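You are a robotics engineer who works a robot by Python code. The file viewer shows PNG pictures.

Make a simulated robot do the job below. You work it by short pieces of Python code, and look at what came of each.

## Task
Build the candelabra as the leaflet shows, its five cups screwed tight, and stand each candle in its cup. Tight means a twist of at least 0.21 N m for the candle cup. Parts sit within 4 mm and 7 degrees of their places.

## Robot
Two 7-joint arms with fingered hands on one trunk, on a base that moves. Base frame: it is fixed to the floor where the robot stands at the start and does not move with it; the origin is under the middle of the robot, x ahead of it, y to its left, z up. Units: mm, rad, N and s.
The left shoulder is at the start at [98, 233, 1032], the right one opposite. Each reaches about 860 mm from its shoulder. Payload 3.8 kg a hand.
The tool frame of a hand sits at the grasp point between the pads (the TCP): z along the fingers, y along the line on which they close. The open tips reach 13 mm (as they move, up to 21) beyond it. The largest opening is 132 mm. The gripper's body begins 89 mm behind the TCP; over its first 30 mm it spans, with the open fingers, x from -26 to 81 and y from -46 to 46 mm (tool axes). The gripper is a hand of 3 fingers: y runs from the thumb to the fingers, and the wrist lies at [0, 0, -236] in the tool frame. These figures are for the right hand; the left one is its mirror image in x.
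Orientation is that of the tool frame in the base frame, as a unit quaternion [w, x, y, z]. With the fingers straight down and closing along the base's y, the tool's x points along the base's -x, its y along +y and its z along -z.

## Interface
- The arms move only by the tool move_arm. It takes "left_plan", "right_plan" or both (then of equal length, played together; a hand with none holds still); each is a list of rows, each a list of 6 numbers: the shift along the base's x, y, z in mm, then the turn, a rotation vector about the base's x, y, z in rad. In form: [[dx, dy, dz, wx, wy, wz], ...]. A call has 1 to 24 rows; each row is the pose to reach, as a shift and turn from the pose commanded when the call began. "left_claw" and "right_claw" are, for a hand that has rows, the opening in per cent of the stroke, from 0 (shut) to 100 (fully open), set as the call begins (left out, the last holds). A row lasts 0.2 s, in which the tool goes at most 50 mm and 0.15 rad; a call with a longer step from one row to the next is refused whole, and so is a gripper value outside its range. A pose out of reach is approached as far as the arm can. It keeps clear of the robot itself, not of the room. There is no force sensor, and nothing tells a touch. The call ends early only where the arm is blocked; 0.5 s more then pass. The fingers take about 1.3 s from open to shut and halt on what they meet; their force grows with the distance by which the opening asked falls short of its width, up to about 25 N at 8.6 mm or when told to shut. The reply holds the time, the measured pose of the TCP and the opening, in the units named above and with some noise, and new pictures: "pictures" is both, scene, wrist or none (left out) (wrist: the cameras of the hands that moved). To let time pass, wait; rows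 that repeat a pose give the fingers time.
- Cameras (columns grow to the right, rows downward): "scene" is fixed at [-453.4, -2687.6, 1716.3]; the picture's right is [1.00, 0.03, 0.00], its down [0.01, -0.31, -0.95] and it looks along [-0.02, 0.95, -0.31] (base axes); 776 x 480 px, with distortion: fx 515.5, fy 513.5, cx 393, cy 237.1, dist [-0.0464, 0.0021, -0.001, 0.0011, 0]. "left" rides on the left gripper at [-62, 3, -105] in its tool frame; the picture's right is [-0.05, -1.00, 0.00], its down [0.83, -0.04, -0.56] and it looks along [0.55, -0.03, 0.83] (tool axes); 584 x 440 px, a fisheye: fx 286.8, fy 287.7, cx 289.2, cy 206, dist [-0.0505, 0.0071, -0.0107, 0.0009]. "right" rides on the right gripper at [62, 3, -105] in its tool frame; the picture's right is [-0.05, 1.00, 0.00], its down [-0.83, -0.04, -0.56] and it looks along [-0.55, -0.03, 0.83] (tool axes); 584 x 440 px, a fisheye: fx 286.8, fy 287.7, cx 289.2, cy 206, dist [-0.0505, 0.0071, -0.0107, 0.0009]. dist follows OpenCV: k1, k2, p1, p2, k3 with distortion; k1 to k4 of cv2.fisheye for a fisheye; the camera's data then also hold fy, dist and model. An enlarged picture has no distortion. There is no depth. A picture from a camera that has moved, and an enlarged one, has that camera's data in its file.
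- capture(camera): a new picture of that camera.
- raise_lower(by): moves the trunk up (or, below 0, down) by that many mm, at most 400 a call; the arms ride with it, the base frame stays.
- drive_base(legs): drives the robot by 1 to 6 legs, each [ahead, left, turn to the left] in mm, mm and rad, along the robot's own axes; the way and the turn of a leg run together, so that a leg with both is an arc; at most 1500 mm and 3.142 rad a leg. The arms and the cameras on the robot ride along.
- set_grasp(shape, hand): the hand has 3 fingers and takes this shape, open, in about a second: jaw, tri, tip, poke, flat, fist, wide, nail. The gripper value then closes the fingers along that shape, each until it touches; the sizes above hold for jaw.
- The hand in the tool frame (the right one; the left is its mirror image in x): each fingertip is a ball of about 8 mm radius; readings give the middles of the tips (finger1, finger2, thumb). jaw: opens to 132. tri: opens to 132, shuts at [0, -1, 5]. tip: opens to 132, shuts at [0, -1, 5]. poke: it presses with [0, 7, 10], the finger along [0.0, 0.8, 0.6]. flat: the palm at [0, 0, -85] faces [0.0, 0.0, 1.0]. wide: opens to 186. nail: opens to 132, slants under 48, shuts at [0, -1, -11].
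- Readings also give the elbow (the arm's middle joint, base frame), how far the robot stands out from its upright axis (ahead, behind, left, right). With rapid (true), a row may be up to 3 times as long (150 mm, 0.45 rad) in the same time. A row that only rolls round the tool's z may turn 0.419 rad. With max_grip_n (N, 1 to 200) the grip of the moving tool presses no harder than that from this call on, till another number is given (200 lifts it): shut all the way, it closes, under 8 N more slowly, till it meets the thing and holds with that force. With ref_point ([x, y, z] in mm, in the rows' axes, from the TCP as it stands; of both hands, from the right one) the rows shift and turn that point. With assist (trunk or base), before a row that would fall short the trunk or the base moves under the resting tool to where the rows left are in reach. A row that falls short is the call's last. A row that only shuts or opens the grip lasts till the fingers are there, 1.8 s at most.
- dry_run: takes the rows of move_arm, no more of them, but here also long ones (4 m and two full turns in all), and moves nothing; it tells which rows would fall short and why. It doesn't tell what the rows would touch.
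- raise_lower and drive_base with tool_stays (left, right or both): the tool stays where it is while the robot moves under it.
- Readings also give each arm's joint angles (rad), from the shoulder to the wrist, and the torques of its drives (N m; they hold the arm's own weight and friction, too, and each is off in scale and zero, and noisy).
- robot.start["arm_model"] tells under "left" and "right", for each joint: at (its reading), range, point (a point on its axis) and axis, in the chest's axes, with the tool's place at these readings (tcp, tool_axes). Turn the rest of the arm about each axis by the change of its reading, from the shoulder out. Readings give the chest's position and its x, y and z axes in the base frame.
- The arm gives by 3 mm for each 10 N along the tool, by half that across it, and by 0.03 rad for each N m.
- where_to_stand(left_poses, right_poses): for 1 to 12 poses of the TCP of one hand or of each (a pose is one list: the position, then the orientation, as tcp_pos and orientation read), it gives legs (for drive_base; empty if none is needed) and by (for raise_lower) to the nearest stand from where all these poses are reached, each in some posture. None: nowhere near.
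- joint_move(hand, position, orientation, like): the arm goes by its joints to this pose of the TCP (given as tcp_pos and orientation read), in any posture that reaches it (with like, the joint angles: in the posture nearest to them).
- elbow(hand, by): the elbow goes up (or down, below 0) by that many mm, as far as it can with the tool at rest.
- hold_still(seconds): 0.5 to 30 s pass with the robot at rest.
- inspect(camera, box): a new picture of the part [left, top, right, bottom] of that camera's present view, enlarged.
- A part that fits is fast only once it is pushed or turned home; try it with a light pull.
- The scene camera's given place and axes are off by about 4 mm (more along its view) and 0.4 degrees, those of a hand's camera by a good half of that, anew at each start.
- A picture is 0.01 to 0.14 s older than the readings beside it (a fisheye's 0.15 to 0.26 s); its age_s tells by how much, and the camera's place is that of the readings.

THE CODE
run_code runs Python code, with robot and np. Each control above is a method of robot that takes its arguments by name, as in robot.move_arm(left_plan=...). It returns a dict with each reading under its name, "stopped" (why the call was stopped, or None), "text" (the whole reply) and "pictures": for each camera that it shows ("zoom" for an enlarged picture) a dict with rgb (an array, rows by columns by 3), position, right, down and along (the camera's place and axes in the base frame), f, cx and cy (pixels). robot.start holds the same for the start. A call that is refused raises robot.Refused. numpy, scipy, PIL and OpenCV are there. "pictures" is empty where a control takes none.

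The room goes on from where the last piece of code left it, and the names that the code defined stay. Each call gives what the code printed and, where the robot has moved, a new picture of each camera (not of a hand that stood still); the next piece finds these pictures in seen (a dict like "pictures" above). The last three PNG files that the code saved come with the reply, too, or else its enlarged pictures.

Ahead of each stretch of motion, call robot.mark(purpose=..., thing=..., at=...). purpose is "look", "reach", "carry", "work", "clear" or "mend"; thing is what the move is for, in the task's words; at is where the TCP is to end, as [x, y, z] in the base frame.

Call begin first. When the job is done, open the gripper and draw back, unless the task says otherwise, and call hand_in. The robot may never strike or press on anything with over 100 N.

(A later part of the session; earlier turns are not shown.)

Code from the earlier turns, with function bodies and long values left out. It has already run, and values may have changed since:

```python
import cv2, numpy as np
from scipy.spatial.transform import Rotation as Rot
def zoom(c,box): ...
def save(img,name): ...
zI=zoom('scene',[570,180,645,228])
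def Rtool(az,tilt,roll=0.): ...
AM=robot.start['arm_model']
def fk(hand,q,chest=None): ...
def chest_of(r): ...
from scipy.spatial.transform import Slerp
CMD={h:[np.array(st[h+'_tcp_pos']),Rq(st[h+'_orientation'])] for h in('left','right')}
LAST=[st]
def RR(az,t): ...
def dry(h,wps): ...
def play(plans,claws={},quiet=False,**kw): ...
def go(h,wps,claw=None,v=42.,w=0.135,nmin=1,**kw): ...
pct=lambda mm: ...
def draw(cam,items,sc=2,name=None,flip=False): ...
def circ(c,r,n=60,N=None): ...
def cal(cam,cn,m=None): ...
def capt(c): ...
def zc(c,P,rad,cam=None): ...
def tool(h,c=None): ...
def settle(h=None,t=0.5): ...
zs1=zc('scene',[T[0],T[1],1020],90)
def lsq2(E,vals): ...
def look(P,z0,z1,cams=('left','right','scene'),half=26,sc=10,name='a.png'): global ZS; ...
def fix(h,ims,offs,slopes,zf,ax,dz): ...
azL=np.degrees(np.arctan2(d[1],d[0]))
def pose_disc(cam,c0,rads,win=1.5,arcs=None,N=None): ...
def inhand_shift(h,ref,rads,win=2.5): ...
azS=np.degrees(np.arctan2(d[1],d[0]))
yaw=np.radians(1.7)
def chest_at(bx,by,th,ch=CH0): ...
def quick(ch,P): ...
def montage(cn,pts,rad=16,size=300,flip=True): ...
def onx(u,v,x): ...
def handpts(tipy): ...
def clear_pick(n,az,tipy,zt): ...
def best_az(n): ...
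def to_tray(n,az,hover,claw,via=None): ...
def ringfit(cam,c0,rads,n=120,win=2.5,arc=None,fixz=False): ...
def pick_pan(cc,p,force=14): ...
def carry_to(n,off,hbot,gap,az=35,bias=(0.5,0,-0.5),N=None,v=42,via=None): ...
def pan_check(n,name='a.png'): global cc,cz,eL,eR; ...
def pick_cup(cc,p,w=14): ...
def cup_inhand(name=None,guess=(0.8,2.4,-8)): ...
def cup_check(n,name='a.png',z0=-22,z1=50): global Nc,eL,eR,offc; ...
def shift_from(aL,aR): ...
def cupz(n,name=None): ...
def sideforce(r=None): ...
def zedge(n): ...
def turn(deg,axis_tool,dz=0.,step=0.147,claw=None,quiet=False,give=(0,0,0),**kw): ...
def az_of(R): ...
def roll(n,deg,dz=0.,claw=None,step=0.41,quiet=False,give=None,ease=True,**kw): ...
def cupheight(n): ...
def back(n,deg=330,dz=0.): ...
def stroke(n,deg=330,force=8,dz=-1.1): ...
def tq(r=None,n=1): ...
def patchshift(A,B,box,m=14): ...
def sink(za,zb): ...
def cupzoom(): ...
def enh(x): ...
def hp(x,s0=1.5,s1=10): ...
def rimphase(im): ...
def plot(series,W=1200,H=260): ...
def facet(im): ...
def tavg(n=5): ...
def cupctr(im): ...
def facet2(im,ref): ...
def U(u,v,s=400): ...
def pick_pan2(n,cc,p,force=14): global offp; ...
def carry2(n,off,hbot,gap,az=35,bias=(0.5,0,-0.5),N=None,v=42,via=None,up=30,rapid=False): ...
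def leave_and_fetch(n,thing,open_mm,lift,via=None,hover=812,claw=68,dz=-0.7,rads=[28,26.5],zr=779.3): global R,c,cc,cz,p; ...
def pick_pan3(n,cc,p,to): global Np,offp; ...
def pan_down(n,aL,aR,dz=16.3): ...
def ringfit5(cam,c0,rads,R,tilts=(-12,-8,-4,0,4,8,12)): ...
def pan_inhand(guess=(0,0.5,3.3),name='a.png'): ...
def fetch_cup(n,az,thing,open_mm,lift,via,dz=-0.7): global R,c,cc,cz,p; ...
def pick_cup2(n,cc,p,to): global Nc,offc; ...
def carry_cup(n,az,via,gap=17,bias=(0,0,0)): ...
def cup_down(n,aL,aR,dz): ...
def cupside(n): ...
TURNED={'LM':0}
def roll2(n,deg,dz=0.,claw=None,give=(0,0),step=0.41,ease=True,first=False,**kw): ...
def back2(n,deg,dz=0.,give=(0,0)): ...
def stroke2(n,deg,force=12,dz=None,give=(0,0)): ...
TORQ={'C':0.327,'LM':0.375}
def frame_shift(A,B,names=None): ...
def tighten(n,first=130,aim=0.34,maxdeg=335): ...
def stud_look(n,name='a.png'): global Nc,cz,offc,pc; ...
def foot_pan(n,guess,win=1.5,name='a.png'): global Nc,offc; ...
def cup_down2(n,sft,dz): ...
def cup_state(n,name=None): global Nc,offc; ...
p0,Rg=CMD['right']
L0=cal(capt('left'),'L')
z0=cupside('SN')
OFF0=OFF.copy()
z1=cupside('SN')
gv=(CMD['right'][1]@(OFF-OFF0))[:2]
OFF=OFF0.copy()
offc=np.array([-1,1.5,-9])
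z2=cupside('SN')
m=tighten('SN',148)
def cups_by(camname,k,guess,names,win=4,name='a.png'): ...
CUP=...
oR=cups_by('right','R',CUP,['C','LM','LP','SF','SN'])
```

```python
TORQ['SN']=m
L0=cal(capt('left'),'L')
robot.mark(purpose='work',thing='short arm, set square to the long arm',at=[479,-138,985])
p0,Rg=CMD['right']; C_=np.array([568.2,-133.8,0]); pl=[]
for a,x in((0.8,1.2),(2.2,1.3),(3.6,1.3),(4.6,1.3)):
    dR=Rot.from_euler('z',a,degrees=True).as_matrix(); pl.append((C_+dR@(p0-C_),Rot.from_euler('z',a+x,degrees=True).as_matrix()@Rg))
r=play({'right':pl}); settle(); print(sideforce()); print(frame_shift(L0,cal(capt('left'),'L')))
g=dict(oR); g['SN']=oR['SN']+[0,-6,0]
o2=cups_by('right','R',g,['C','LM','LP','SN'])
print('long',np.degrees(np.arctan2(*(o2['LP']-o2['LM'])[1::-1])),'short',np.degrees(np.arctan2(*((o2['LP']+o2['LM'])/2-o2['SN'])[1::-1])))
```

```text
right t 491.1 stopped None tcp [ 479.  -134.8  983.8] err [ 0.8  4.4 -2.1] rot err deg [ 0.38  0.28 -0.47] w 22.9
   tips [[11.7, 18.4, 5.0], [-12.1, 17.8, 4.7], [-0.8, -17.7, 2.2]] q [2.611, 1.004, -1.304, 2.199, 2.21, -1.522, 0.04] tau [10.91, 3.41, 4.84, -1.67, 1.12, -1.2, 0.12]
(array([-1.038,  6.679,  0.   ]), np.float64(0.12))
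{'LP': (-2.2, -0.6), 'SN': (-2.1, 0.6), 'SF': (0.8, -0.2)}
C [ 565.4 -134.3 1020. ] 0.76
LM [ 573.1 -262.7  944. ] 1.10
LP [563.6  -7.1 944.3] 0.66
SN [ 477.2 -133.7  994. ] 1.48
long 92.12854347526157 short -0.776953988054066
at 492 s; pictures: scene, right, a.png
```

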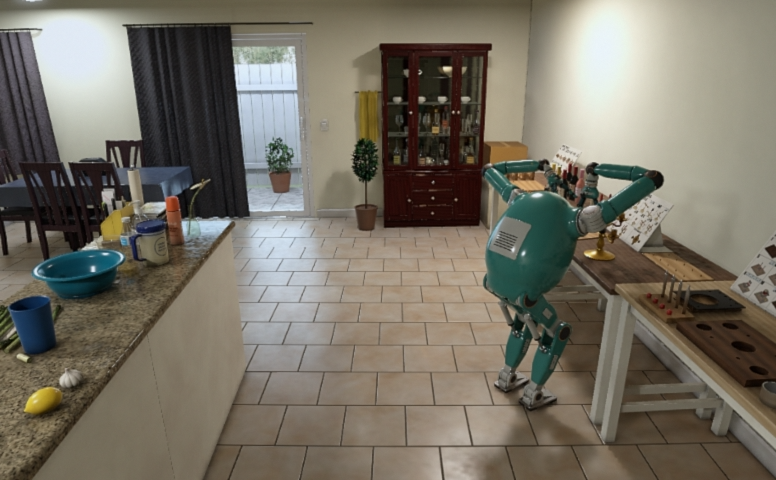

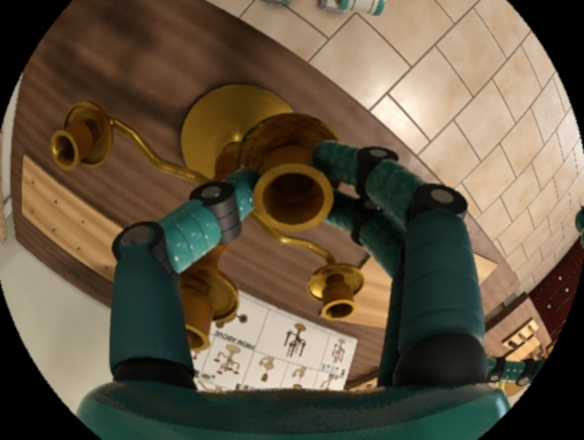

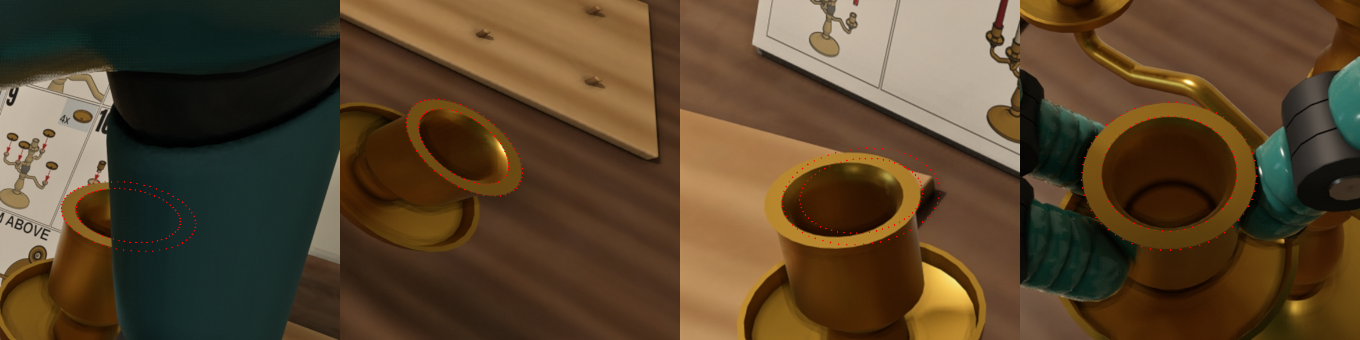

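```python
g=dict(o2); g['LP']=np.array([560.5,-3.5,944.3])
o3=cups_by('right','R',g,['LM','LP','SN'],win=3)
print('long',np.degrees(np.arctan2(*(o3['LP']-o3['LM'])[1::-1])),'short',np.degrees(np.arctan2(*((o3['LP']+o3['LM'])/2-o3['SN'])[1::-1])),(o3['LP']+o3['LM'])/2)
L1=cal(capt('left'),'L')
a=cv2.resize(L0['rgb'][::-1,::-1],None,fx=3,fy=3,interpolation=cv2.INTER_CUBIC); b=cv2.resize(L1['rgb'][::-1,::-1],None,fx=3,fy=3,interpolation=cv2.INTER_CUBIC)
im=np.dstack([a.mean(2),b.mean(2),b.mean(2)])[620:1320,480:1200]; save(cv2.resize(np.clip(im*1.5,0,255).astype(np.uint8),None,fx=1.6,fy=1.6),'b.png')
print(azL,azS,yaw)
```

```text
LM [ 573.1 -262.7  944. ] 1.10
LP [560.3  -5.  944.3] 1.44
SN [ 477.2 -133.7  994. ] 1.49
long 92.83707876229929 short -0.1329063668277798 [ 566.722 -133.884  944.15 ]
-73.42076543664308 -73.26350803418829 0.029670597283903602
at 492 s; pictures: a.png, b.png
```

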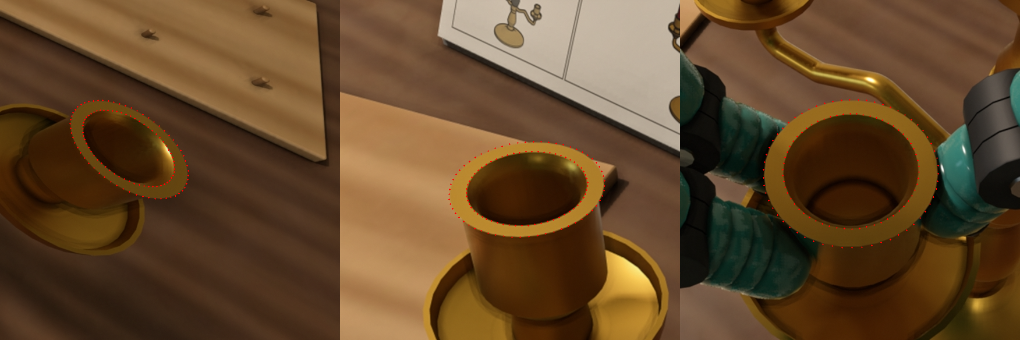

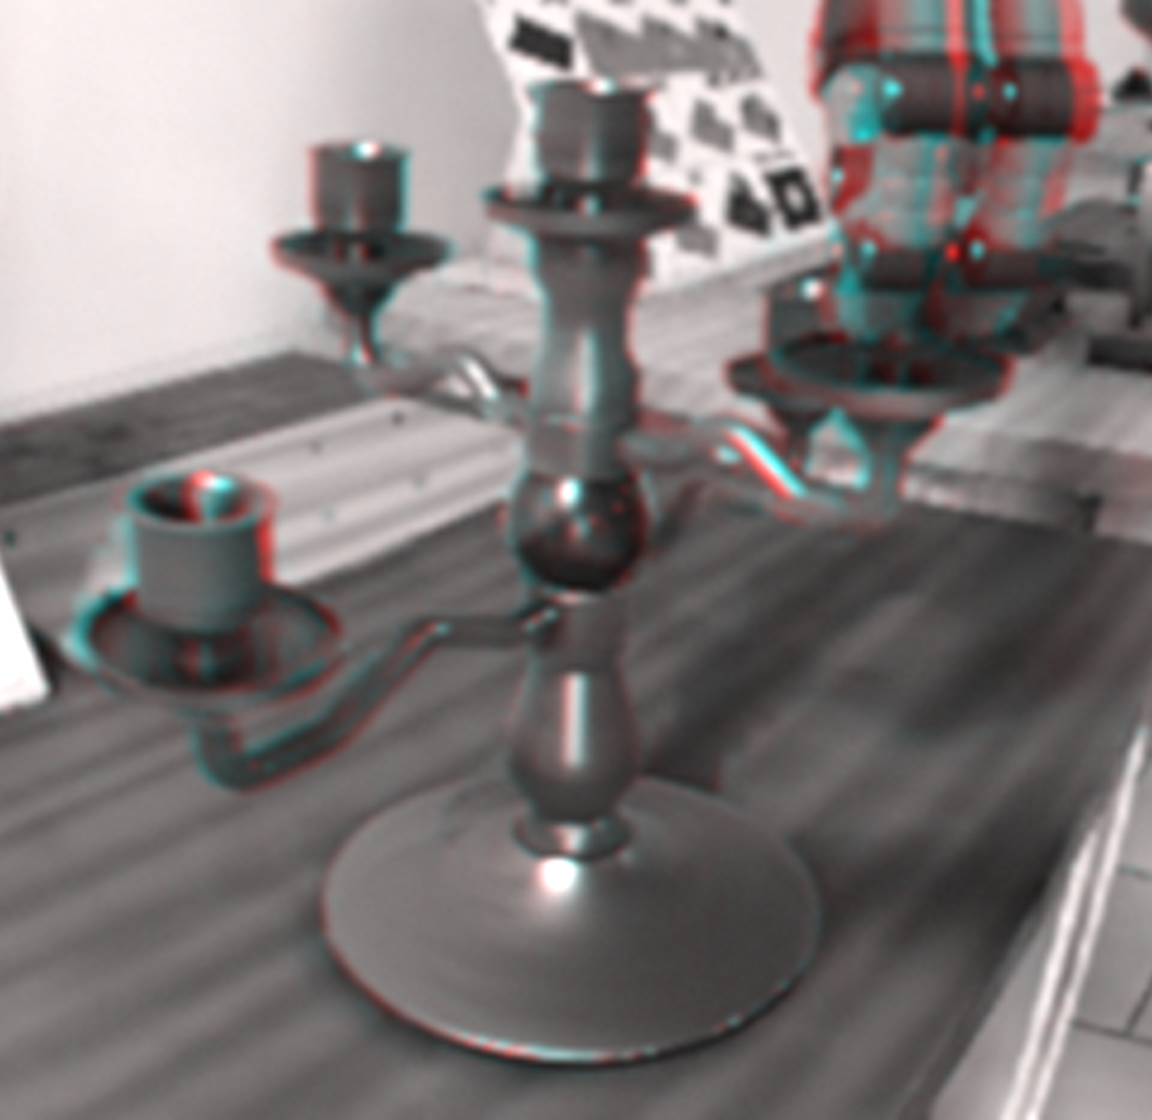

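```python
print(robot.start['arm_model']['left']['range'], CMD['left'], tool('left'))
save(np.hstack([zI['rgb'],zs1['rgb']]),'a.png')
```

```text
[[-1.15192, 2.96706], [-0.40143, 2.56563], [-2.56563, 2.56563], [0.03491, 2.51327], [-2.86234, 2.86234], [-2.00713, 2.00713], [-3.00197, 3.00197]] [array([ 419.609,   44.946, 1027.675]), array([[ 0.361, -0.828,  0.429],
       [-0.532, -0.56 , -0.635],
       [ 0.766,  0.001, -0.643]])] (array([ 419.601,   46.634, 1027.125]), array([[ 0.362, -0.829,  0.427],
       [-0.532, -0.56 , -0.635],
       [ 0.765,  0.003, -0.644]]))
at 492 s; pictures: a.png
```

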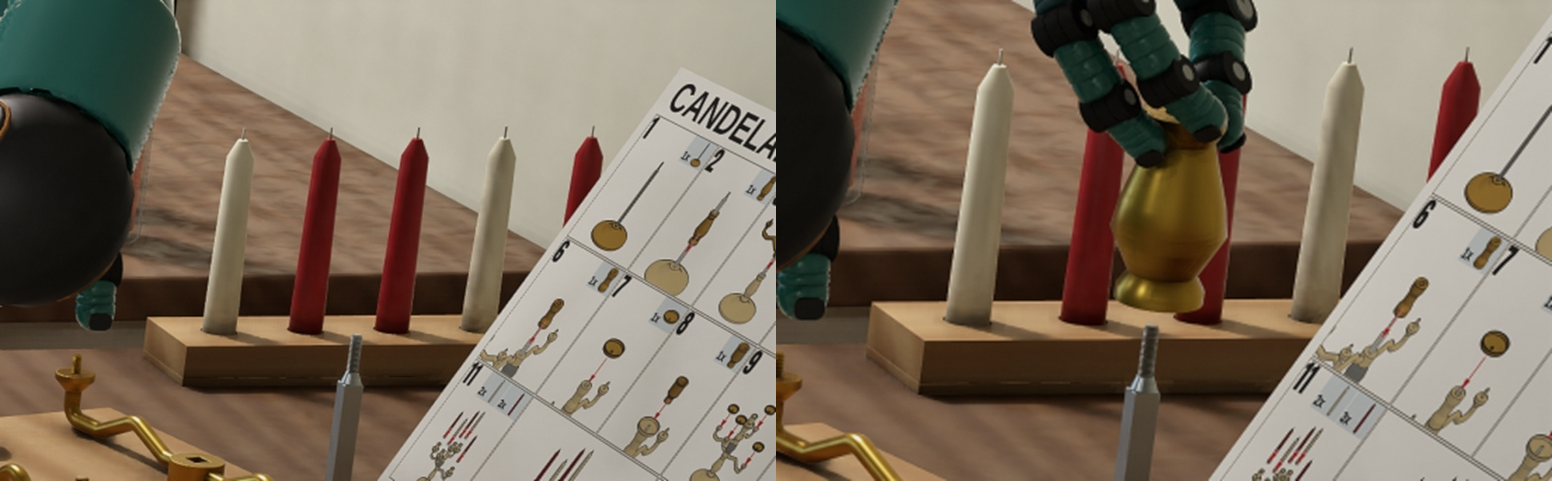

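```python
def RS(az,pitch=10): return Rtool(az,90-pitch,0)
Rz3=lambda d: Rot.from_euler('z',d,degrees=True).as_matrix()
r=LAST[0]; bx,by,bh=r['robot x, y, heading']; bh=np.degrees(bh); print(bx,by,bh)
cp0,cR0=chest_of(r)
def carry_frame(st):
    dR=Rz3(st[2]-bh); return dR,np.array([st[0],st[1],0])-dR@np.array([bx,by,0])
def ik(h,q,p,R,ch,it=60):
    q=np.array(q,float); rng=np.array(AM[h]['range']); mid=rng.mean(1); hw=(rng[:,1]-rng[:,0])/2
    for i in range(it):
        T,Rt,pts,axs=fk(h,q,ch); e=np.r_[(p-T)/200,Rot.from_matrix(R@Rt.T).as_rotvec()]
        J=np.vstack([np.cross(axs,T-pts).T/200,axs.T]); Jp=J.T@np.linalg.inv(J@J.T+1e-3*np.eye(6))
        u=(q-mid)/hw; dq=Jp@e+(np.eye(7)-np.linalg.pinv(J)@J)@(-0.05*u**7)
        q=np.clip(q+np.clip(dq,-.15,.15),rng[:,0],rng[:,1])
    T,Rt,pts,axs=fk(h,q,ch); return q,np.linalg.norm(p-T),np.degrees(Rot.from_matrix(R@Rt.T).magnitude()),pts
def follow(h,q,p0,R0,wps,ch):
    out=[]
    for p,R in wps:
        sl=Slerp([0,1],Rot.from_matrix(np.array([R0,R]))); worst=0
        for t in np.linspace(0,1,9)[1:]:
            q,e,a,pts=ik(h,q,p0+(p-p0)*t,sl(t).as_matrix(),ch,it=12); worst=max(worst,e+a)
        out.append((q.copy(),worst,pts)); p0,R0=p,R
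    return out
CAND=[np.array([776+56*i,617-1.5*i,888.]) for i in range(5)]
ST=(195,120,-12); dR,dt=carry_frame(ST); ch=(dR@cp0+dt,dR@cR0)
pre=np.array([640,480,1000.]); Rpre=RS(42,20)
seq=[(pre,Rpre)]
plan=[('SF',-55),('LM',-58),('C',-58),('SN',-72),('LP',-55)]
for i,(n,az) in enumerate(plan):
    seq+=[(CAND[i],RS(42)),(np.array([690,330,1060.]),RS(0)),(CUP[n]+[0,0,105],RS(az)),(np.array([620,250,1080.]),RS(-10))]
pl,Rl=CMD['left']
o=follow('left',r['left_joint angles'],dR@pl+dt,dR@Rl,seq,ch)
for (p,R),(q,w,pts) in zip(seq,o): print(p.round(0),'err %.1f'%w,q.round(2),'elbow',pts[3].round(0),'wrist',pts[5].round(0),'sh',pts[1].round(0))
```

```text
197.8 -271.8 33.63262257417932
[ 640.  480. 1000.] err 125.9 [ 1.77  2.15 -0.97  2.51 -2.21  2.    0.49] elbow [ 391.  626. 1145.] wrist [ 560.  380. 1129.] sh [ 339.  329. 1027.]
[776. 617. 888.] err 127.1 [ 0.49  2.08 -0.6   2.27 -2.86  1.5   0.79] elbow [ 451.  607. 1142.] wrist [602. 460. 929.] sh [ 321.  340. 1014.]
[ 690.  330. 1060.] err 244.9 [ 1.66  2.57 -0.72  2.51 -2.45  1.07  0.37] elbow [ 267.  597. 1194.] wrist [ 502.  411. 1194.] sh [ 338.  330. 1025.]
[ 658. -136. 1099.] err 205.1 [-0.49  2.57  1.52  2.12 -2.63  0.92  0.22] elbow [ 559.  453. 1191.] wrist [ 567.  155. 1171.] sh [ 305.  343. 1024.]
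[ 620.  250. 1080.] err 163.9 [-0.11  1.96  1.51  2.51 -2.09  1.65  0.2 ] elbow [ 450.  608. 1142.] wrist [ 469.  317. 1208.] sh [ 310.  343. 1018.]
[832. 616. 888.] err 195.1 [-0.54  2.    0.54  2.   -2.86  1.43  0.64] elbow [ 471.  607. 1109.] wrist [658. 459. 929.] sh [ 304.  343. 1025.]
[ 690.  330. 1060.] err 135.8 [-0.34  1.75  1.34  2.51 -2.48  1.55  0.03] elbow [ 415.  640. 1092.] wrist [ 525.  366. 1139.] sh [ 307.  343. 1022.]
[ 572. -264. 1049.] err 430.5 [-0.5   2.57  1.54  2.32 -2.75  1.43  0.51] elbow [ 560.  453. 1190.] wrist [ 517.  161. 1142.] sh [ 305.  343. 1024.]
[ 620.  250. 1080.] err 367.1 [-0.09  1.96  1.49  2.51 -2.09  1.65  0.2 ] elbow [ 449.  608. 1142.] wrist [ 468.  317. 1209.] sh [ 310.  343. 1018.]
[888. 614. 888.] err 185.6 [-0.55  2.23  0.46  1.78 -2.82  1.28  0.77] elbow [ 520.  560. 1131.] wrist [715. 458. 929.] sh [ 304.  343. 1025.]
[ 690.  330. 1060.] err 135.8 [-0.18  1.74  1.2   2.51 -2.46  1.57  0.01] elbow [ 419.  640. 1084.] wrist [ 526.  367. 1139.] sh [ 309.  343. 1019.]
[ 568. -134. 1125.] err 189.6 [-0.29  2.57  1.56  2.27 -2.49  1.02  0.33] elbow [ 533.  453. 1225.] wrist [ 489.  158. 1201.] sh [ 307.  343. 1021.]
[ 620.  250. 1080.] err 163.9 [-0.04  1.96  1.45  2.51 -2.08  1.64  0.2 ] elbow [ 449.  608. 1142.] wrist [ 468.  317. 1209.] sh [ 311.  343. 1018.]
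[944. 612. 888.] err 176.0 [-0.68  2.41  0.49  1.51 -2.71  1.13  0.8 ] elbow [ 556.  517. 1128.] wrist [771. 457. 929.] sh [ 303.  343. 1027.]
[ 690.  330. 1060.] err 136.3 [-0.04  1.73  1.09  2.51 -2.45  1.59 -0.01] elbow [ 424.  641. 1076.] wrist [ 527.  367. 1140.] sh [ 311.  343. 1018.]
[ 478. -130. 1099.] err 177.4 [-0.27  2.57  1.57  2.44 -2.62  0.93  0.45] elbow [ 529.  454. 1229.] wrist [ 448.  171. 1174.] sh [ 308.  343. 1020.]
[ 620.  250. 1080.] err 163.9 [-0.02  1.96  1.43  2.51 -2.08  1.64  0.2 ] elbow [ 449.  608. 1142.] wrist [ 468.  317. 1210.] sh [ 311.  343. 1017.]
[1000.  611.  888.] err 166.2 [-0.84  2.56  0.57  1.19 -2.59  0.96  0.74] elbow [ 586.  479. 1104.] wrist [827. 455. 929.] sh [ 302.  342. 1030.]
[ 690.  330. 1060.] err 136.5 [ 0.01  1.72  1.04  2.51 -2.44  1.59 -0.02] elbow [ 425.  641. 1072.] wrist [ 527.  368. 1140.] sh [ 312.  342. 1017.]
[ 564.   -4. 1049.] err 190.5 [-0.39  2.57  1.44  2.51 -2.71  1.13  0.42] elbow [ 549.  453. 1206.] wrist [ 469.  179. 1115.] sh [ 306.  343. 1022.]
[ 620.  250. 1080.] err 181.0 [-0.11  1.96  1.51  2.51 -2.09  1.65  0.2 ] elbow [ 450.  608. 1141.] wrist [ 469.  317. 1208.] sh [ 310.  343. 1018.]
at 492 s; pictures: none, as the robot has not moved
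```

```python
def bfk(h,Q):
    m=AM[h]; N=len(Q); R=np.tile(np.eye(3),(N,1,1)); t=np.zeros((N,3)); P=[];A=[]
    for i in range(7):
        a0=np.array(m['axis'][i]); a0=a0/np.linalg.norm(a0); p0=np.array(m['point'][i])
        A.append(R@a0); P.append(R@p0+t)
        K=np.array([[0,-a0[2],a0[1]],[a0[2],0,-a0[0]],[-a0[1],a0[0],0]]); d=(Q[:,i]-m['at'][i])[:,None,None]
        Ri=np.eye(3)+np.sin(d)*K+(1-np.cos(d))*(K@K)
        t=t+np.einsum('nij,nj->ni',R,p0-Ri@p0); R=R@Ri
    return R@np.array(m['tcp'])+t,R@np.array(m['tool_axes']).T,np.stack(P,1),np.stack(A,1)
def bik(h,Q,p,R,ch,it=40,lim=0.04):
    cp,cR=ch; pc_=cR.T@(p-cp); Rc=cR.T@R; rng=np.array(AM[h]['range']); Q=Q.copy()
    for i in range(it+1):
        T,Rt,P,A=bfk(h,Q); e=np.c_[(pc_-T)/200,Rot.from_matrix(Rc@Rt.transpose(0,2,1)).as_rotvec()]
        if i==it: break
        J=np.concatenate([np.cross(A,T[:,None]-P)/200,A],2).transpose(0,2,1)
        dq=np.einsum('nji,nj->ni',J,np.linalg.solve(J@J.transpose(0,2,1)+2e-3*np.eye(6),e[...,None])[...,0])
        dq/=np.maximum(1,abs(dq).max(1)/0.5)[:,None]; Q=np.clip(Q+dq,rng[:,0]+lim,rng[:,1]-lim)
    return Q,np.linalg.norm(e,axis=1),P@cR.T+cp
def sols(h,p,R,ch,N=500):
    rng=np.array(AM[h]['range']); Q,e,P=bik(h,np.random.uniform(rng[:,0],rng[:,1],(N,7)),p,R,ch); ok=e<0.003
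    return Q[ok],P[ok]
def swivel(P):
    s,e,w=P[:,1],P[:,3],P[:,5]; u=w-s; u/=np.linalg.norm(u,axis=1)[:,None]; v=e-s; v-=u*(v*u).sum(1)[:,None]
    left=np.cross([0,0,1.],u); left/=np.linalg.norm(left,axis=1)[:,None]; up=np.cross(u,left)
    return np.degrees(np.arctan2((v*left).sum(1),-(v*up).sum(1)))   # 0 down, 90 out to the left, 180 up
def show(h,p,R,ch,tag=''):
    Q,P=sols(h,p,R,ch); 
    if not len(Q): print(tag,p.round(0),'none'); return
    sw=swivel(P); s=''
    for f in (1,-1):
        k=np.sign(Q[:,5])==f
        if k.any():
            bins=sorted(set((np.round(sw[k]/20)*20).astype(int))); s+=' q6%+d:%s'%(f,[int(b) for b in bins])
    print(tag,p.round(0),'d %.0f'%np.linalg.norm(P[0,1]-P[0,5]),s)
ST=(130,120,-12); dR,dt=carry_frame(ST); ch=(dR@cp0+dt,dR@cR0)
for i in (0,2,4): show('left',CAND[i],RS(38),ch,'cand%d'%i)
show('left',np.array([800,330,1120.]),RS(0),ch,'mid'); show('left',np.array([740,80,1140.]),RS(-30),ch,'mid2')
for n,az in plan: show('left',CUP[n]+[0,0,105],RS(az),ch,n)
Q=np.array([LAST[0]['left_joint angles']]); print(swivel(bfk('left',Q)[2]@cR0.T+cp0))
```

```text
cand0 [776. 617. 888.] d 371  q6-1:[-140, -120, -100, -80, -60, -40, -20, 0, 20, 40, 60, 80, 100, 120, 140, 160]
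cand2 [888. 614. 888.] d 465  q6+1:[-140, -120, -40, -20, 0, 20, 40, 140, 160] q6-1:[-140, -120, -100, -80, -60, -40, -20, 0, 20, 40, 60, 80, 100, 120, 140, 160]
cand4 [1000.  611.  888.] d 569  q6+1:[-140, -120, -100, -80, -60, -40, -20, 0, 20, 40, 120, 140, 160] q6-1:[-140, -120, -100, -80, -60, -40, -20, 0, 20, 40, 60, 100, 120, 140, 160]
mid [ 800.  330. 1120.] d 323  q6+1:[-100, -80, -60, -40, 40, 60, 80, 100, 120, 140] q6-1:[-120, -100, -80, -60, -40, -20, 0, 20, 40, 60, 80, 100, 120, 140]
mid2 [ 740.   80. 1140.] d 333  q6+1:[20, 40, 60, 80, 100, 120] q6-1:[-40, -20, 0, 20, 40, 60, 80, 100, 120]
SF [ 658. -136. 1099.] d 391  q6+1:[20, 40, 60, 80, 100, 120] q6-1:[0, 20, 40, 60, 80, 100, 120, 140]
LM [ 572. -264. 1049.] d 441  q6+1:[80, 100, 120, 140] q6-1:[0, 20, 40, 60, 80, 120, 140]
C [ 568. -134. 1125.] d 338  q6+1:[40, 60, 80, 100, 120, 140] q6-1:[0, 20, 40, 60, 80, 100, 120, 140]
SN [ 478. -130. 1099.] d 288  q6+1:[20, 40, 60, 80, 100, 120, 140] q6-1:[0, 20, 40, 60, 80, 100, 120, 140]
LP [ 564.   -4. 1049.] none
[92.169]
at 492 s; pictures: none, as the robot has not moved
```

```python
def fam(h,p,R,ch,sw0=60,f=-1,tag=''):
    Q,P=sols(h,p,R,ch,600)
    if not len(Q): print(tag,p.round(0),'none'); return None
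    sw=swivel(P); k=np.where(np.sign(Q[:,5])==f)[0]
    if not len(k): print(tag,'none in family'); return None
    cost=abs(sw[k]-sw0)+40*(Q[k,1]<0)+20*(abs(Q[k,2])>2.0); j=k[np.argmin(cost)]
    print(tag,p.round(0),'d %.0f sw %.0f'%(np.linalg.norm(P[j,1]-P[j,5]),sw[j]),Q[j].round(2),'elbow',P[j,3].round(0)); return Q[j]
ST=(130,150,-12); dR,dt=carry_frame(ST); ch=(dR@cp0+dt,dR@cR0)
for sw0 in (35,75):
    for i in (0,2,4): fam('left',CAND[i],RS(36),ch,sw0,tag='cand%d'%i)
    fam('left',np.array([800,360,1120.]),RS(0),ch,sw0,tag='mid'); fam('left',np.array([740,100,1140.]),RS(-30),ch,sw0,tag='mid2')
    for n,az in plan: fam('left',CUP[n]+[0,0,105],RS(az),ch,sw0,tag=n)
    fam('left',CUP['LP']+[0,0,105],RS(-70),ch,sw0,tag='LP-70'); fam('left',CUP['LP']+[0,0,105],RS(-35),ch,sw0,tag='LP-35')
```

```text
cand0 [776. 617. 888.] d 359 sw 33 [ 0.55  0.67  0.44  2.11 -0.3  -1.25  2.33] elbow [350. 548. 760.]
cand2 [888. 614. 888.] d 459 sw 34 [ 0.83  0.78  0.28  1.68 -0.34 -1.12  2.43] elbow [437. 533. 799.]
cand4 [1000.  611.  888.] d 562 sw 34 [ 1.2   0.82  0.09  1.08 -0.43 -0.88  2.56] elbow [521. 491. 861.]
mid [ 800.  360. 1120.] d 330 sw 36 [ 1.3   0.95  0.15  2.22  0.34 -1.7   2.15] elbow [533. 515. 908.]
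mid2 [ 740.  100. 1140.] d 341 sw 33 [ 1.62  0.55 -0.15  2.18  0.37 -1.7   2.1 ] elbow [579. 356. 920.]
SF [ 658. -136. 1099.] d 412 sw 34 [ 1.68  0.18 -0.42  1.89  0.32 -1.35  2.04] elbow [545. 235. 902.]
LM [ 572. -264. 1049.] d 465 sw 47 [ 1.79  0.   -0.75  1.65  0.12 -1.2   2.34] elbow [516. 172. 922.]
C [ 568. -134. 1125.] d 370 sw 34 [ 1.73  0.06 -0.43  2.06  0.27 -1.59  2.09] elbow [529. 196. 912.]
SN [ 478. -130. 1099.] d 322 sw 34 [ 1.65  0.05 -0.5   2.25  0.42 -1.58  2.11] elbow [519. 201. 886.]
LP [ 564.   -4. 1049.] none
LP-70 [ 564.   -4. 1049.] d 270 sw 35 [ 1.36  0.49 -0.27  2.44  0.77 -1.36  2.02] elbow [540. 370. 841.]
LP-35 [ 564.   -4. 1049.] d 263 sw 31 [ 1.46  0.03 -0.59  2.46 -0.26 -1.97  2.06] elbow [491. 220. 830.]
cand0 [776. 617. 888.] d 362 sw 73 [ 0.34  1.23  0.18  2.09 -0.14 -1.39  2.96] elbow [349. 657. 897.]
cand2 [888. 614. 888.] d 460 sw 73 [ 0.8   1.25 -0.18  1.67 -0.12 -1.24  2.96] elbow [437. 618. 907.]
cand4 [1000.  611.  888.] d 561 sw 70 [ 1.28  1.12 -0.51  1.09 -0.14 -0.98  2.96] elbow [521. 544. 926.]
mid [ 800.  360. 1120.] d 329 sw 75 [ 1.34  1.53 -0.23  2.22  0.6  -1.41  2.7 ] elbow [ 472.  615. 1038.]
mid2 [ 740.  100. 1140.] d 336 sw 75 [ 1.9   1.12 -0.7   2.19  0.64 -1.37  2.69] elbow [ 571.  486. 1056.]
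SF [ 658. -136. 1099.] d 409 sw 73 [ 1.99  0.6  -0.89  1.9   0.5  -1.11  2.6 ] elbow [ 596.  321. 1025.]
LM [ 572. -264. 1049.] d 462 sw 74 [ 2.05  0.22 -1.04  1.66  0.27 -1.13  2.73] elbow [ 556.  200. 1008.]
C [ 568. -134. 1125.] d 365 sw 73 [ 2.04  0.52 -0.82  2.08  0.52 -1.35  2.65] elbow [ 591.  290. 1037.]
SN [ 478. -130. 1099.] d 317 sw 76 [ 2.03  0.54 -0.88  2.27  0.58 -1.25  2.71] elbow [ 593.  298. 1033.]
LP [ 564.   -4. 1049.] none
LP-70 [ 564.   -4. 1049.] d 264 sw 75 [ 1.69  1.06 -0.75  2.46  0.7  -0.89  2.58] elbow [570. 485. 996.]
LP-35 [ 564.   -4. 1049.] d 263 sw 29 [ 1.45  0.01 -0.59  2.46 -0.28 -1.96  2.04] elbow [486. 217. 827.]
at 492 s; pictures: none, as the robot has not moved
```

```python
p0,Rg=CMD['right']
robot.mark(purpose='clear',thing='candle cup',at=[479,-135,1155])
r=play({'right':[(p0+[0,2.5,0],Rg),(p0+[0,3.5,0],Rg),(p0+[0,3.5,12],Rg),(p0+[0,3.5,36],Rg)]},{'right':pct(48)})
r=robot.raise_lower(by=135); LAST[0]=r; print(r['text'])
settle()
for h in('left','right'): CMD[h]=list(tool(h))
```

```text
right t 492.8 stopped None tcp [ 479.7 -133.9 1022.5] err [1.5 1.8 0.6] rot err deg [0.13 0.3  0.26] w 48.3
   tips [[12.2, 32.1, 5.9], [-11.9, 32.5, 5.1], [-0.6, -33.1, 3.8]] q [2.655, 0.998, -1.255, 2.11, 2.281, -1.611, 0.0] tau [10.65, 1.96, 4.68, -3.67, -0.05, 0.1, 0.05]
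time_s: 495.1
left_tcp_pos: [420.9, 45.7, 1162.8]
left_orientation: [0.201, 0.801, -0.423, 0.372]
left_width: 131.8
left_shape: jaw
left_fingertips: [[-11.6, 74.3, 4.8], [12.0, 73.9, 4.5], [-0.3, -76.3, 4.1]]
left_joint angles: [1.3, 1.592, -0.628, 2.103, -0.689, 1.126, 0.866]
left_joint torques: [9.35, 7.16, 4.94, 1.68, 0.66, -0.78, -0.26]
left_elbow: [40.3, 263.7, 1230.9]
right_tcp_pos: [480.4, -133.4, 1154.4]
right_orientation: [-0.001, -0.376, 0.927, 0.0]
right_width: 48.5
right_shape: jaw
right_fingertips: [[12.2, 32.1, 5.9], [-11.9, 32.5, 5.1], [-0.6, -33.1, 3.8]]
right_joint angles: [1.981, 0.801, -0.906, 1.99, 2.059, -1.866, 0.01]
right_joint torques: [14.02, 3.86, 5.63, -2.23, 0.01, 0.04, 0.02]
right_elbow: [660.8, -353.1, 1293.9]
trunk travel left (down, up): [-462.0, 20.0]
robot x, y, heading: [197.8, -271.7, 0.587]
stands out: [448.0, 280.0, 599.0, 389.0]
chest position: [198.8, -271.8, 1167.5]
chest axes: [[0.8099, 0.5452, -0.2163], [-0.5584, 0.8296, -0.0001], [0.1794, 0.1209, 0.9763]]
at 496 s; pictures: scene, right, left
```

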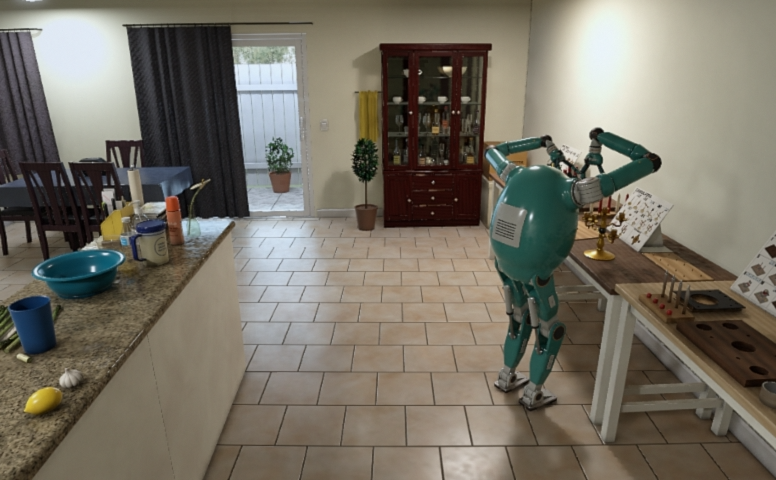

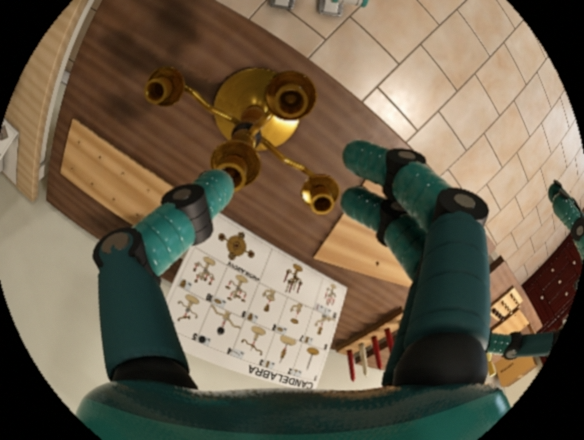

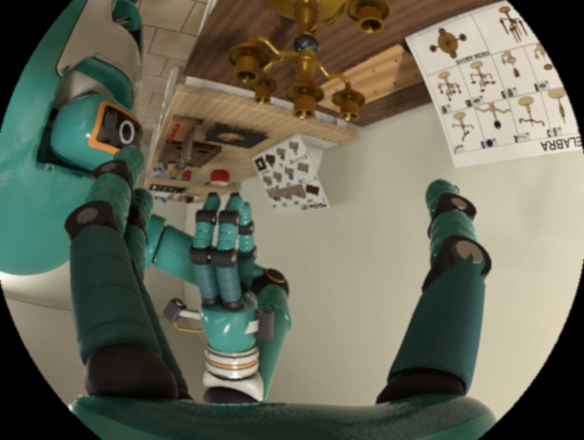

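```python
g={'C':np.array([568,-133.8,1020.]),'LM':np.array([573.5,-263.5,944.]),'LP':np.array([562.5,-4,944.3]),'SF':np.array([658.3,-135.5,994.]),'SN':np.array([478.5,-132.5,994.])}
oR=cups_by('right','R',g,['C','LM','LP','SN'],name='a.png'); oL=cups_by('left','L',g,['C','LM','SF','SN'],name='b.png')
print('long',np.degrees(np.arctan2(*(oR['LP']-oR['LM'])[1::-1])),'short',np.degrees(np.arctan2(*((oR['LP']+oR['LM'])/2-oR['SN'])[1::-1])),'short by left',np.degrees(np.arctan2(*(oL['SF']-oL['SN'])[1::-1])))
z=zoom('right',[190,215,350,335]); save(np.ascontiguousarray(z['rgb'][::-1,::-1]),'c.png')
r=LAST[0]; bx,by,bh=r['robot x, y, heading']; bh=np.degrees(bh); cp0,cR0=chest_of(r)
ST=(215,150,-12); dR,dt=carry_frame(ST); ch=(dR@cp0+dt,dR@cR0); print('shoulder',fk('left',r['left_joint angles'],ch)[2][1])
for i in (0,2,4): fam('left',CAND[i],RS(36),ch,45,tag='cand%d'%i)
fam('left',np.array([800,360,1120.]),RS(0),ch,45,tag='mid'); fam('left',np.array([740,100,1140.]),RS(-30),ch,45,tag='mid2')
for n,az in plan: fam('left',CUP[n]+[0,0,105],RS(az),ch,45,tag=n)
fam('left',CUP['LP']+[0,0,105],RS(-70),ch,45,tag='LP-70')
```

```text
C [ 567.7 -134.6 1020. ] 1.02
LM [ 574.6 -264.2  944. ] 1.04
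LP [561.5  -5.2 944.3] 1.37
SN [ 478.1 -134.6  994. ] 1.38
C [ 566.6 -133.6 1020. ] 1.04
LM [ 573. -264.  944.] 0.94
SF [ 656.6 -133.8  994. ] 0.95
SN [ 476.3 -133.7  994. ] 0.95
long 92.90245984380489 short -0.08833577058348424 short by left -0.01463821855212936
shoulder [ 304.411  374.355 1172.775]
cand0 [776. 617. 888.] d 395 sw 45 [ 0.03  0.6   0.1   1.96 -0.63 -1.04  2.82] elbow [304. 568. 898.]
cand2 [888. 614. 888.] d 481 sw 44 [ 0.36  0.67 -0.    1.57 -0.61 -0.98  2.87] elbow [410. 551. 915.]
cand4 [1000.  611.  888.] d 574 sw 38 [ 0.75  0.63 -0.05  0.99 -0.73 -0.77  2.96] elbow [514. 495. 955.]
mid [ 800.  360. 1120.] d 274 sw 46 [ 0.57  0.83 -0.04  2.43  0.07 -1.47  2.36] elbow [471. 567. 967.]
mid2 [ 740.  100. 1140.] d 287 sw 43 [ 0.96  0.53 -0.47  2.38  0.1  -1.48  2.31] elbow [555. 433. 976.]
SF [ 658. -136. 1099.] d 392 sw 44 [ 1.13  0.19 -0.8   1.97  0.07 -1.12  2.31] elbow [555. 305. 980.]
LM [ 572. -264. 1049.] d 470 sw 72 [ 1.51  0.02 -1.26  1.62 -0.09 -1.08  2.92] elbow [ 563.  209. 1068.]
C [ 568. -134. 1125.] d 342 sw 46 [ 1.17  0.12 -0.88  2.17  0.02 -1.36  2.37] elbow [551. 278. 987.]
SN [ 478. -130. 1099.] d 305 sw 45 [ 1.08  0.13 -0.99  2.31  0.08 -1.26  2.32] elbow [535. 292. 961.]
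LP [ 564.   -4. 1049.] none
LP-70 [ 564.   -4. 1049.] d 260 sw 44 [ 0.72  0.54 -0.71  2.47  0.36 -0.94  2.06] elbow [496. 463. 924.]
at 496 s; pictures: a.png, b.png, c.png
```

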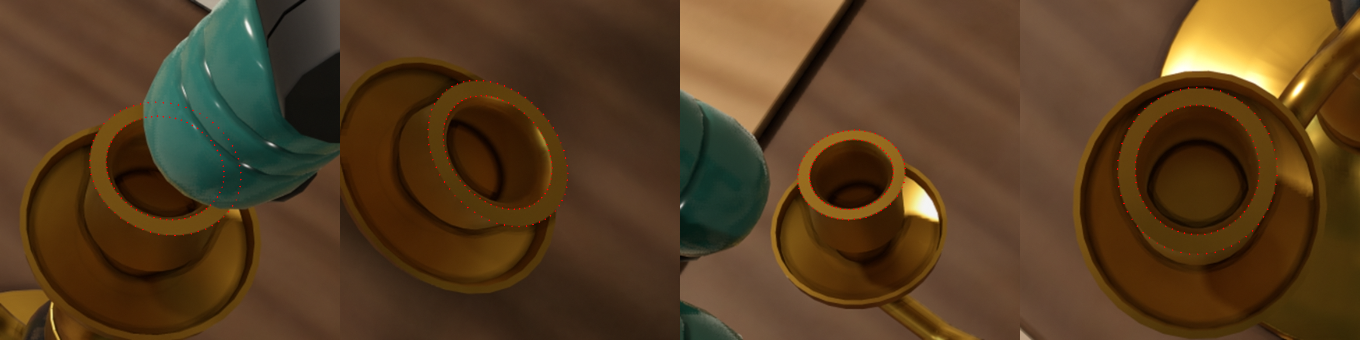

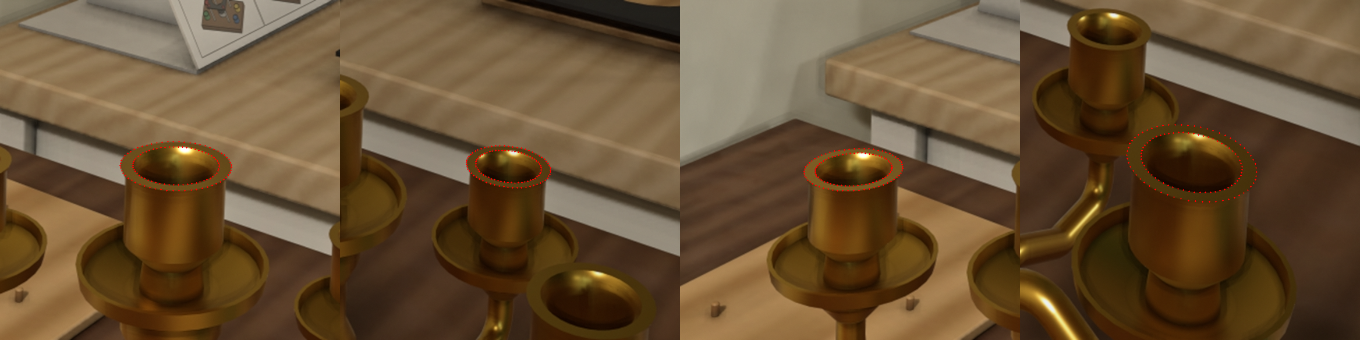

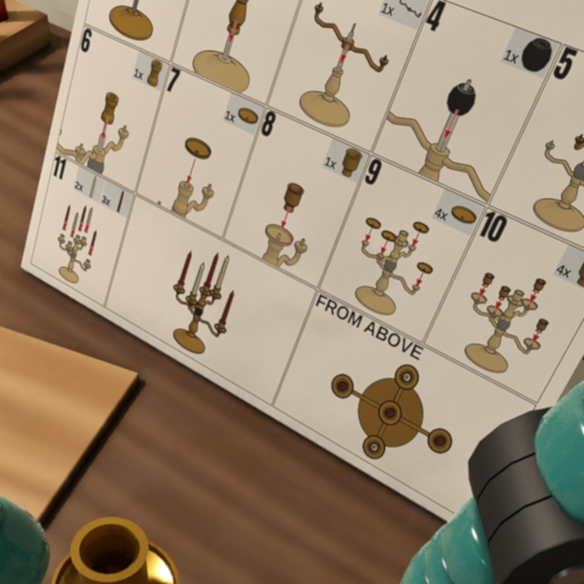

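```python
CUP={'C':np.array([567.3,-134.1,1020.]),'LM':np.array([573.9,-264.1,944.]),'LP':np.array([561.0,-4.7,944.3]),'SF':np.array([657.2,-134.2,994.]),'SN':np.array([477.2,-134.2,994.])}
rngL=np.array(AM['left']['range'])
def margin(p,R,ch,h='left'):
    Q,P=sols(h,p,R,ch,300); k=(Q[:,5]<0)&(abs(Q[:,4])<1.6)&(Q[:,6]>0) if len(Q) else []
    if not np.any(k): return 'none'
    Q,P=Q[k],P[k]; m=np.minimum(Q-rngL[:,0],rngL[:,1]-Q); j=np.argmax(m.min(1)-0.001*abs(swivel(P)-40)); return '%.2f(q%d,sw%.0f)'%(m[j].min(),m[j].argmin()+1,swivel(P)[j])
for ST in [(215,180,-12),(185,195,-20),(165,200,-25),(190,230,-20)]:
    dR,dt=carry_frame(ST); ch=(dR@cp0+dt,dR@cR0)
    print(ST,[margin(CAND[i],RS(az,12),ch) for i,az in((0,36),(4,30))],margin(np.array([800,380,1100.]),RS(0,12),ch),[(n,margin(CUP[n]+[0,0,105],RS(az,12),ch)) for n,az in plan[:4]+[('LP',-72)]])
```

```text
(215, 180, -12) ['0.51(q4,sw22)', '0.68(q2,sw-3)'] 0.10(q4,sw39) [('SF', '0.55(q2,sw46)'), ('LM', '0.28(q7,sw60)'), ('C', '0.45(q4,sw47)'), ('SN', '0.32(q4,sw41)'), ('LP', '0.11(q4,sw40)')]
(185, 195, -20) ['0.50(q4,sw21)', '0.73(q7,sw-5)'] 0.10(q4,sw41) [('SF', '0.64(q4,sw47)'), ('LM', '0.37(q2,sw53)'), ('C', '0.46(q4,sw39)'), ('SN', '0.33(q4,sw40)'), ('LP', '0.12(q4,sw39)')]
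(165, 200, -25) ['0.51(q4,sw22)', '0.77(q7,sw-7)'] 0.11(q4,sw39) [('SF', '0.63(q4,sw39)'), ('LM', '0.43(q2,sw49)'), ('C', '0.44(q4,sw40)'), ('SN', '0.31(q4,sw40)'), ('LP', '0.11(q4,sw39)')]
(190, 230, -20) ['0.47(q4,sw14)', '0.66(q7,sw-5)'] 0.10(q4,sw38) [('SF', '0.59(q7,sw49)'), ('LM', '0.27(q2,sw53)'), ('C', '0.49(q2,sw46)'), ('SN', '0.45(q2,sw41)'), ('LP', '0.19(q4,sw41)')]
at 496 s; pictures: none, as the robot has not moved
```

```python
ST=(175,215,-21); th=np.radians(ST[2]-bh); disp=Rz3(-bh)[:2,:2]@np.array([ST[0]-bx,ST[1]-by])
leg=Rz3(-np.degrees(th)/2)[:2,:2]@disp/(np.sin(th/2)/(th/2)); print(leg,th)
dR,dt=carry_frame(ST)
robot.mark(purpose='reach',thing='white candle',at=[776,617,888])
r=robot.drive_base(legs=[[float(leg[0]),float(leg[1]),float(th)]]); LAST[0]=r; print(r['text'])
settle()
for h in('left','right'): CMD[h]=list(tool(h)); print(h,CMD[h][0])
```

```text
[ 32.097 505.279] -0.9535191429188092
time_s: 500.4
left_tcp_pos: [565.0, 211.3, 1163.6]
left_orientation: [-0.35, -0.512, 0.748, -0.236]
left_width: 131.8
left_shape: jaw
left_fingertips: [[-11.6, 74.3, 4.8], [12.0, 73.9, 4.5], [-0.3, -76.3, 4.1]]
left_joint angles: [1.302, 1.595, -0.627, 2.105, -0.688, 1.126, 0.866]
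left_joint torques: [8.46, 6.84, 4.87, 1.51, 0.58, -0.94, -0.34]
left_elbow: [524.9, 643.7, 1232.3]
right_tcp_pos: [449.2, 59.9, 1157.0]
right_orientation: [0.002, 0.1, 0.995, -0.001]
right_width: 48.5
right_shape: jaw
right_fingertips: [[12.2, 32.1, 5.9], [-11.9, 32.5, 5.1], [-0.6, -33.1, 3.8]]
right_joint angles: [1.986, 0.801, -0.906, 1.991, 2.061, -1.866, 0.014]
right_joint torques: [13.24, 4.48, 5.53, -2.55, -0.05, 0.08, 0.07]
right_elbow: [370.7, -210.4, 1293.4]
trunk travel left (down, up): [-461.0, 20.0]
robot x, y, heading: [177.4, 211.1, -0.371]
stands out: [447.0, 280.0, 599.0, 388.0]
chest position: [178.4, 213.0, 1165.3]
chest axes: [[0.9085, -0.3581, -0.2155], [0.3667, 0.9303, -0.0003], [0.2006, -0.0787, 0.9765]]
left [ 564.316  211.009 1162.553]
right [ 450.644   58.951 1156.478]
at 501 s; pictures: scene, right, left
```

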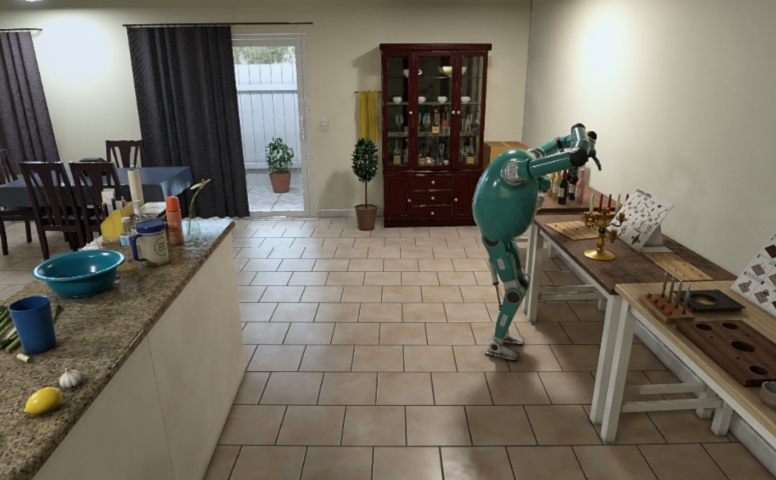

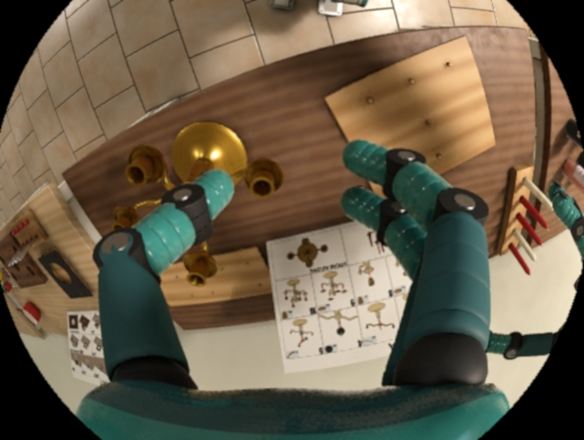

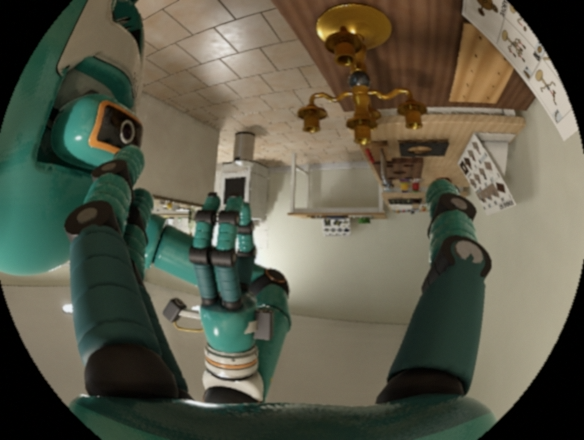

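```python
r=LAST[0]; ch=chest_of(r)
wps=[(np.array([410,-90,1115.]),RR(6,24)),(np.array([369,-233,1030.]),RR(25,50))]
t=dry('right',wps); print(t[:300])
if 'every row' in t:
    robot.mark(purpose='clear',thing='right hand out of the way of the candles',at=[369,-233,1030])
    go('right',wps,claw=100,w=0.14); c,p,R=settle('right'); print(c['position'])
    oR=cups_by('right','R',CUP,['LM','SF','C','SN','LP'],name='a.png')
cs=capt('scene'); z=cal(zc('scene',np.array([888,614,850.]),190,cs),'S')
draw(z,[(np.array([[q[0],q[1],zz] for zz in (790,888,917)]),(0,255,0)) for q in CAND],name='b.png',sc=2);
```

```text
right hand would fall short: row 2 (row 2: joint 4 at its end (1 is at the shoulder); short by 158.0 mm and 0.506 rad; another posture of the arm reaches the last pose; with assist the robot looks for a place from which the rows are in reach)
right fingertips at the last pose, as now bent (base fram
at 501 s; pictures: scene, b.png
```

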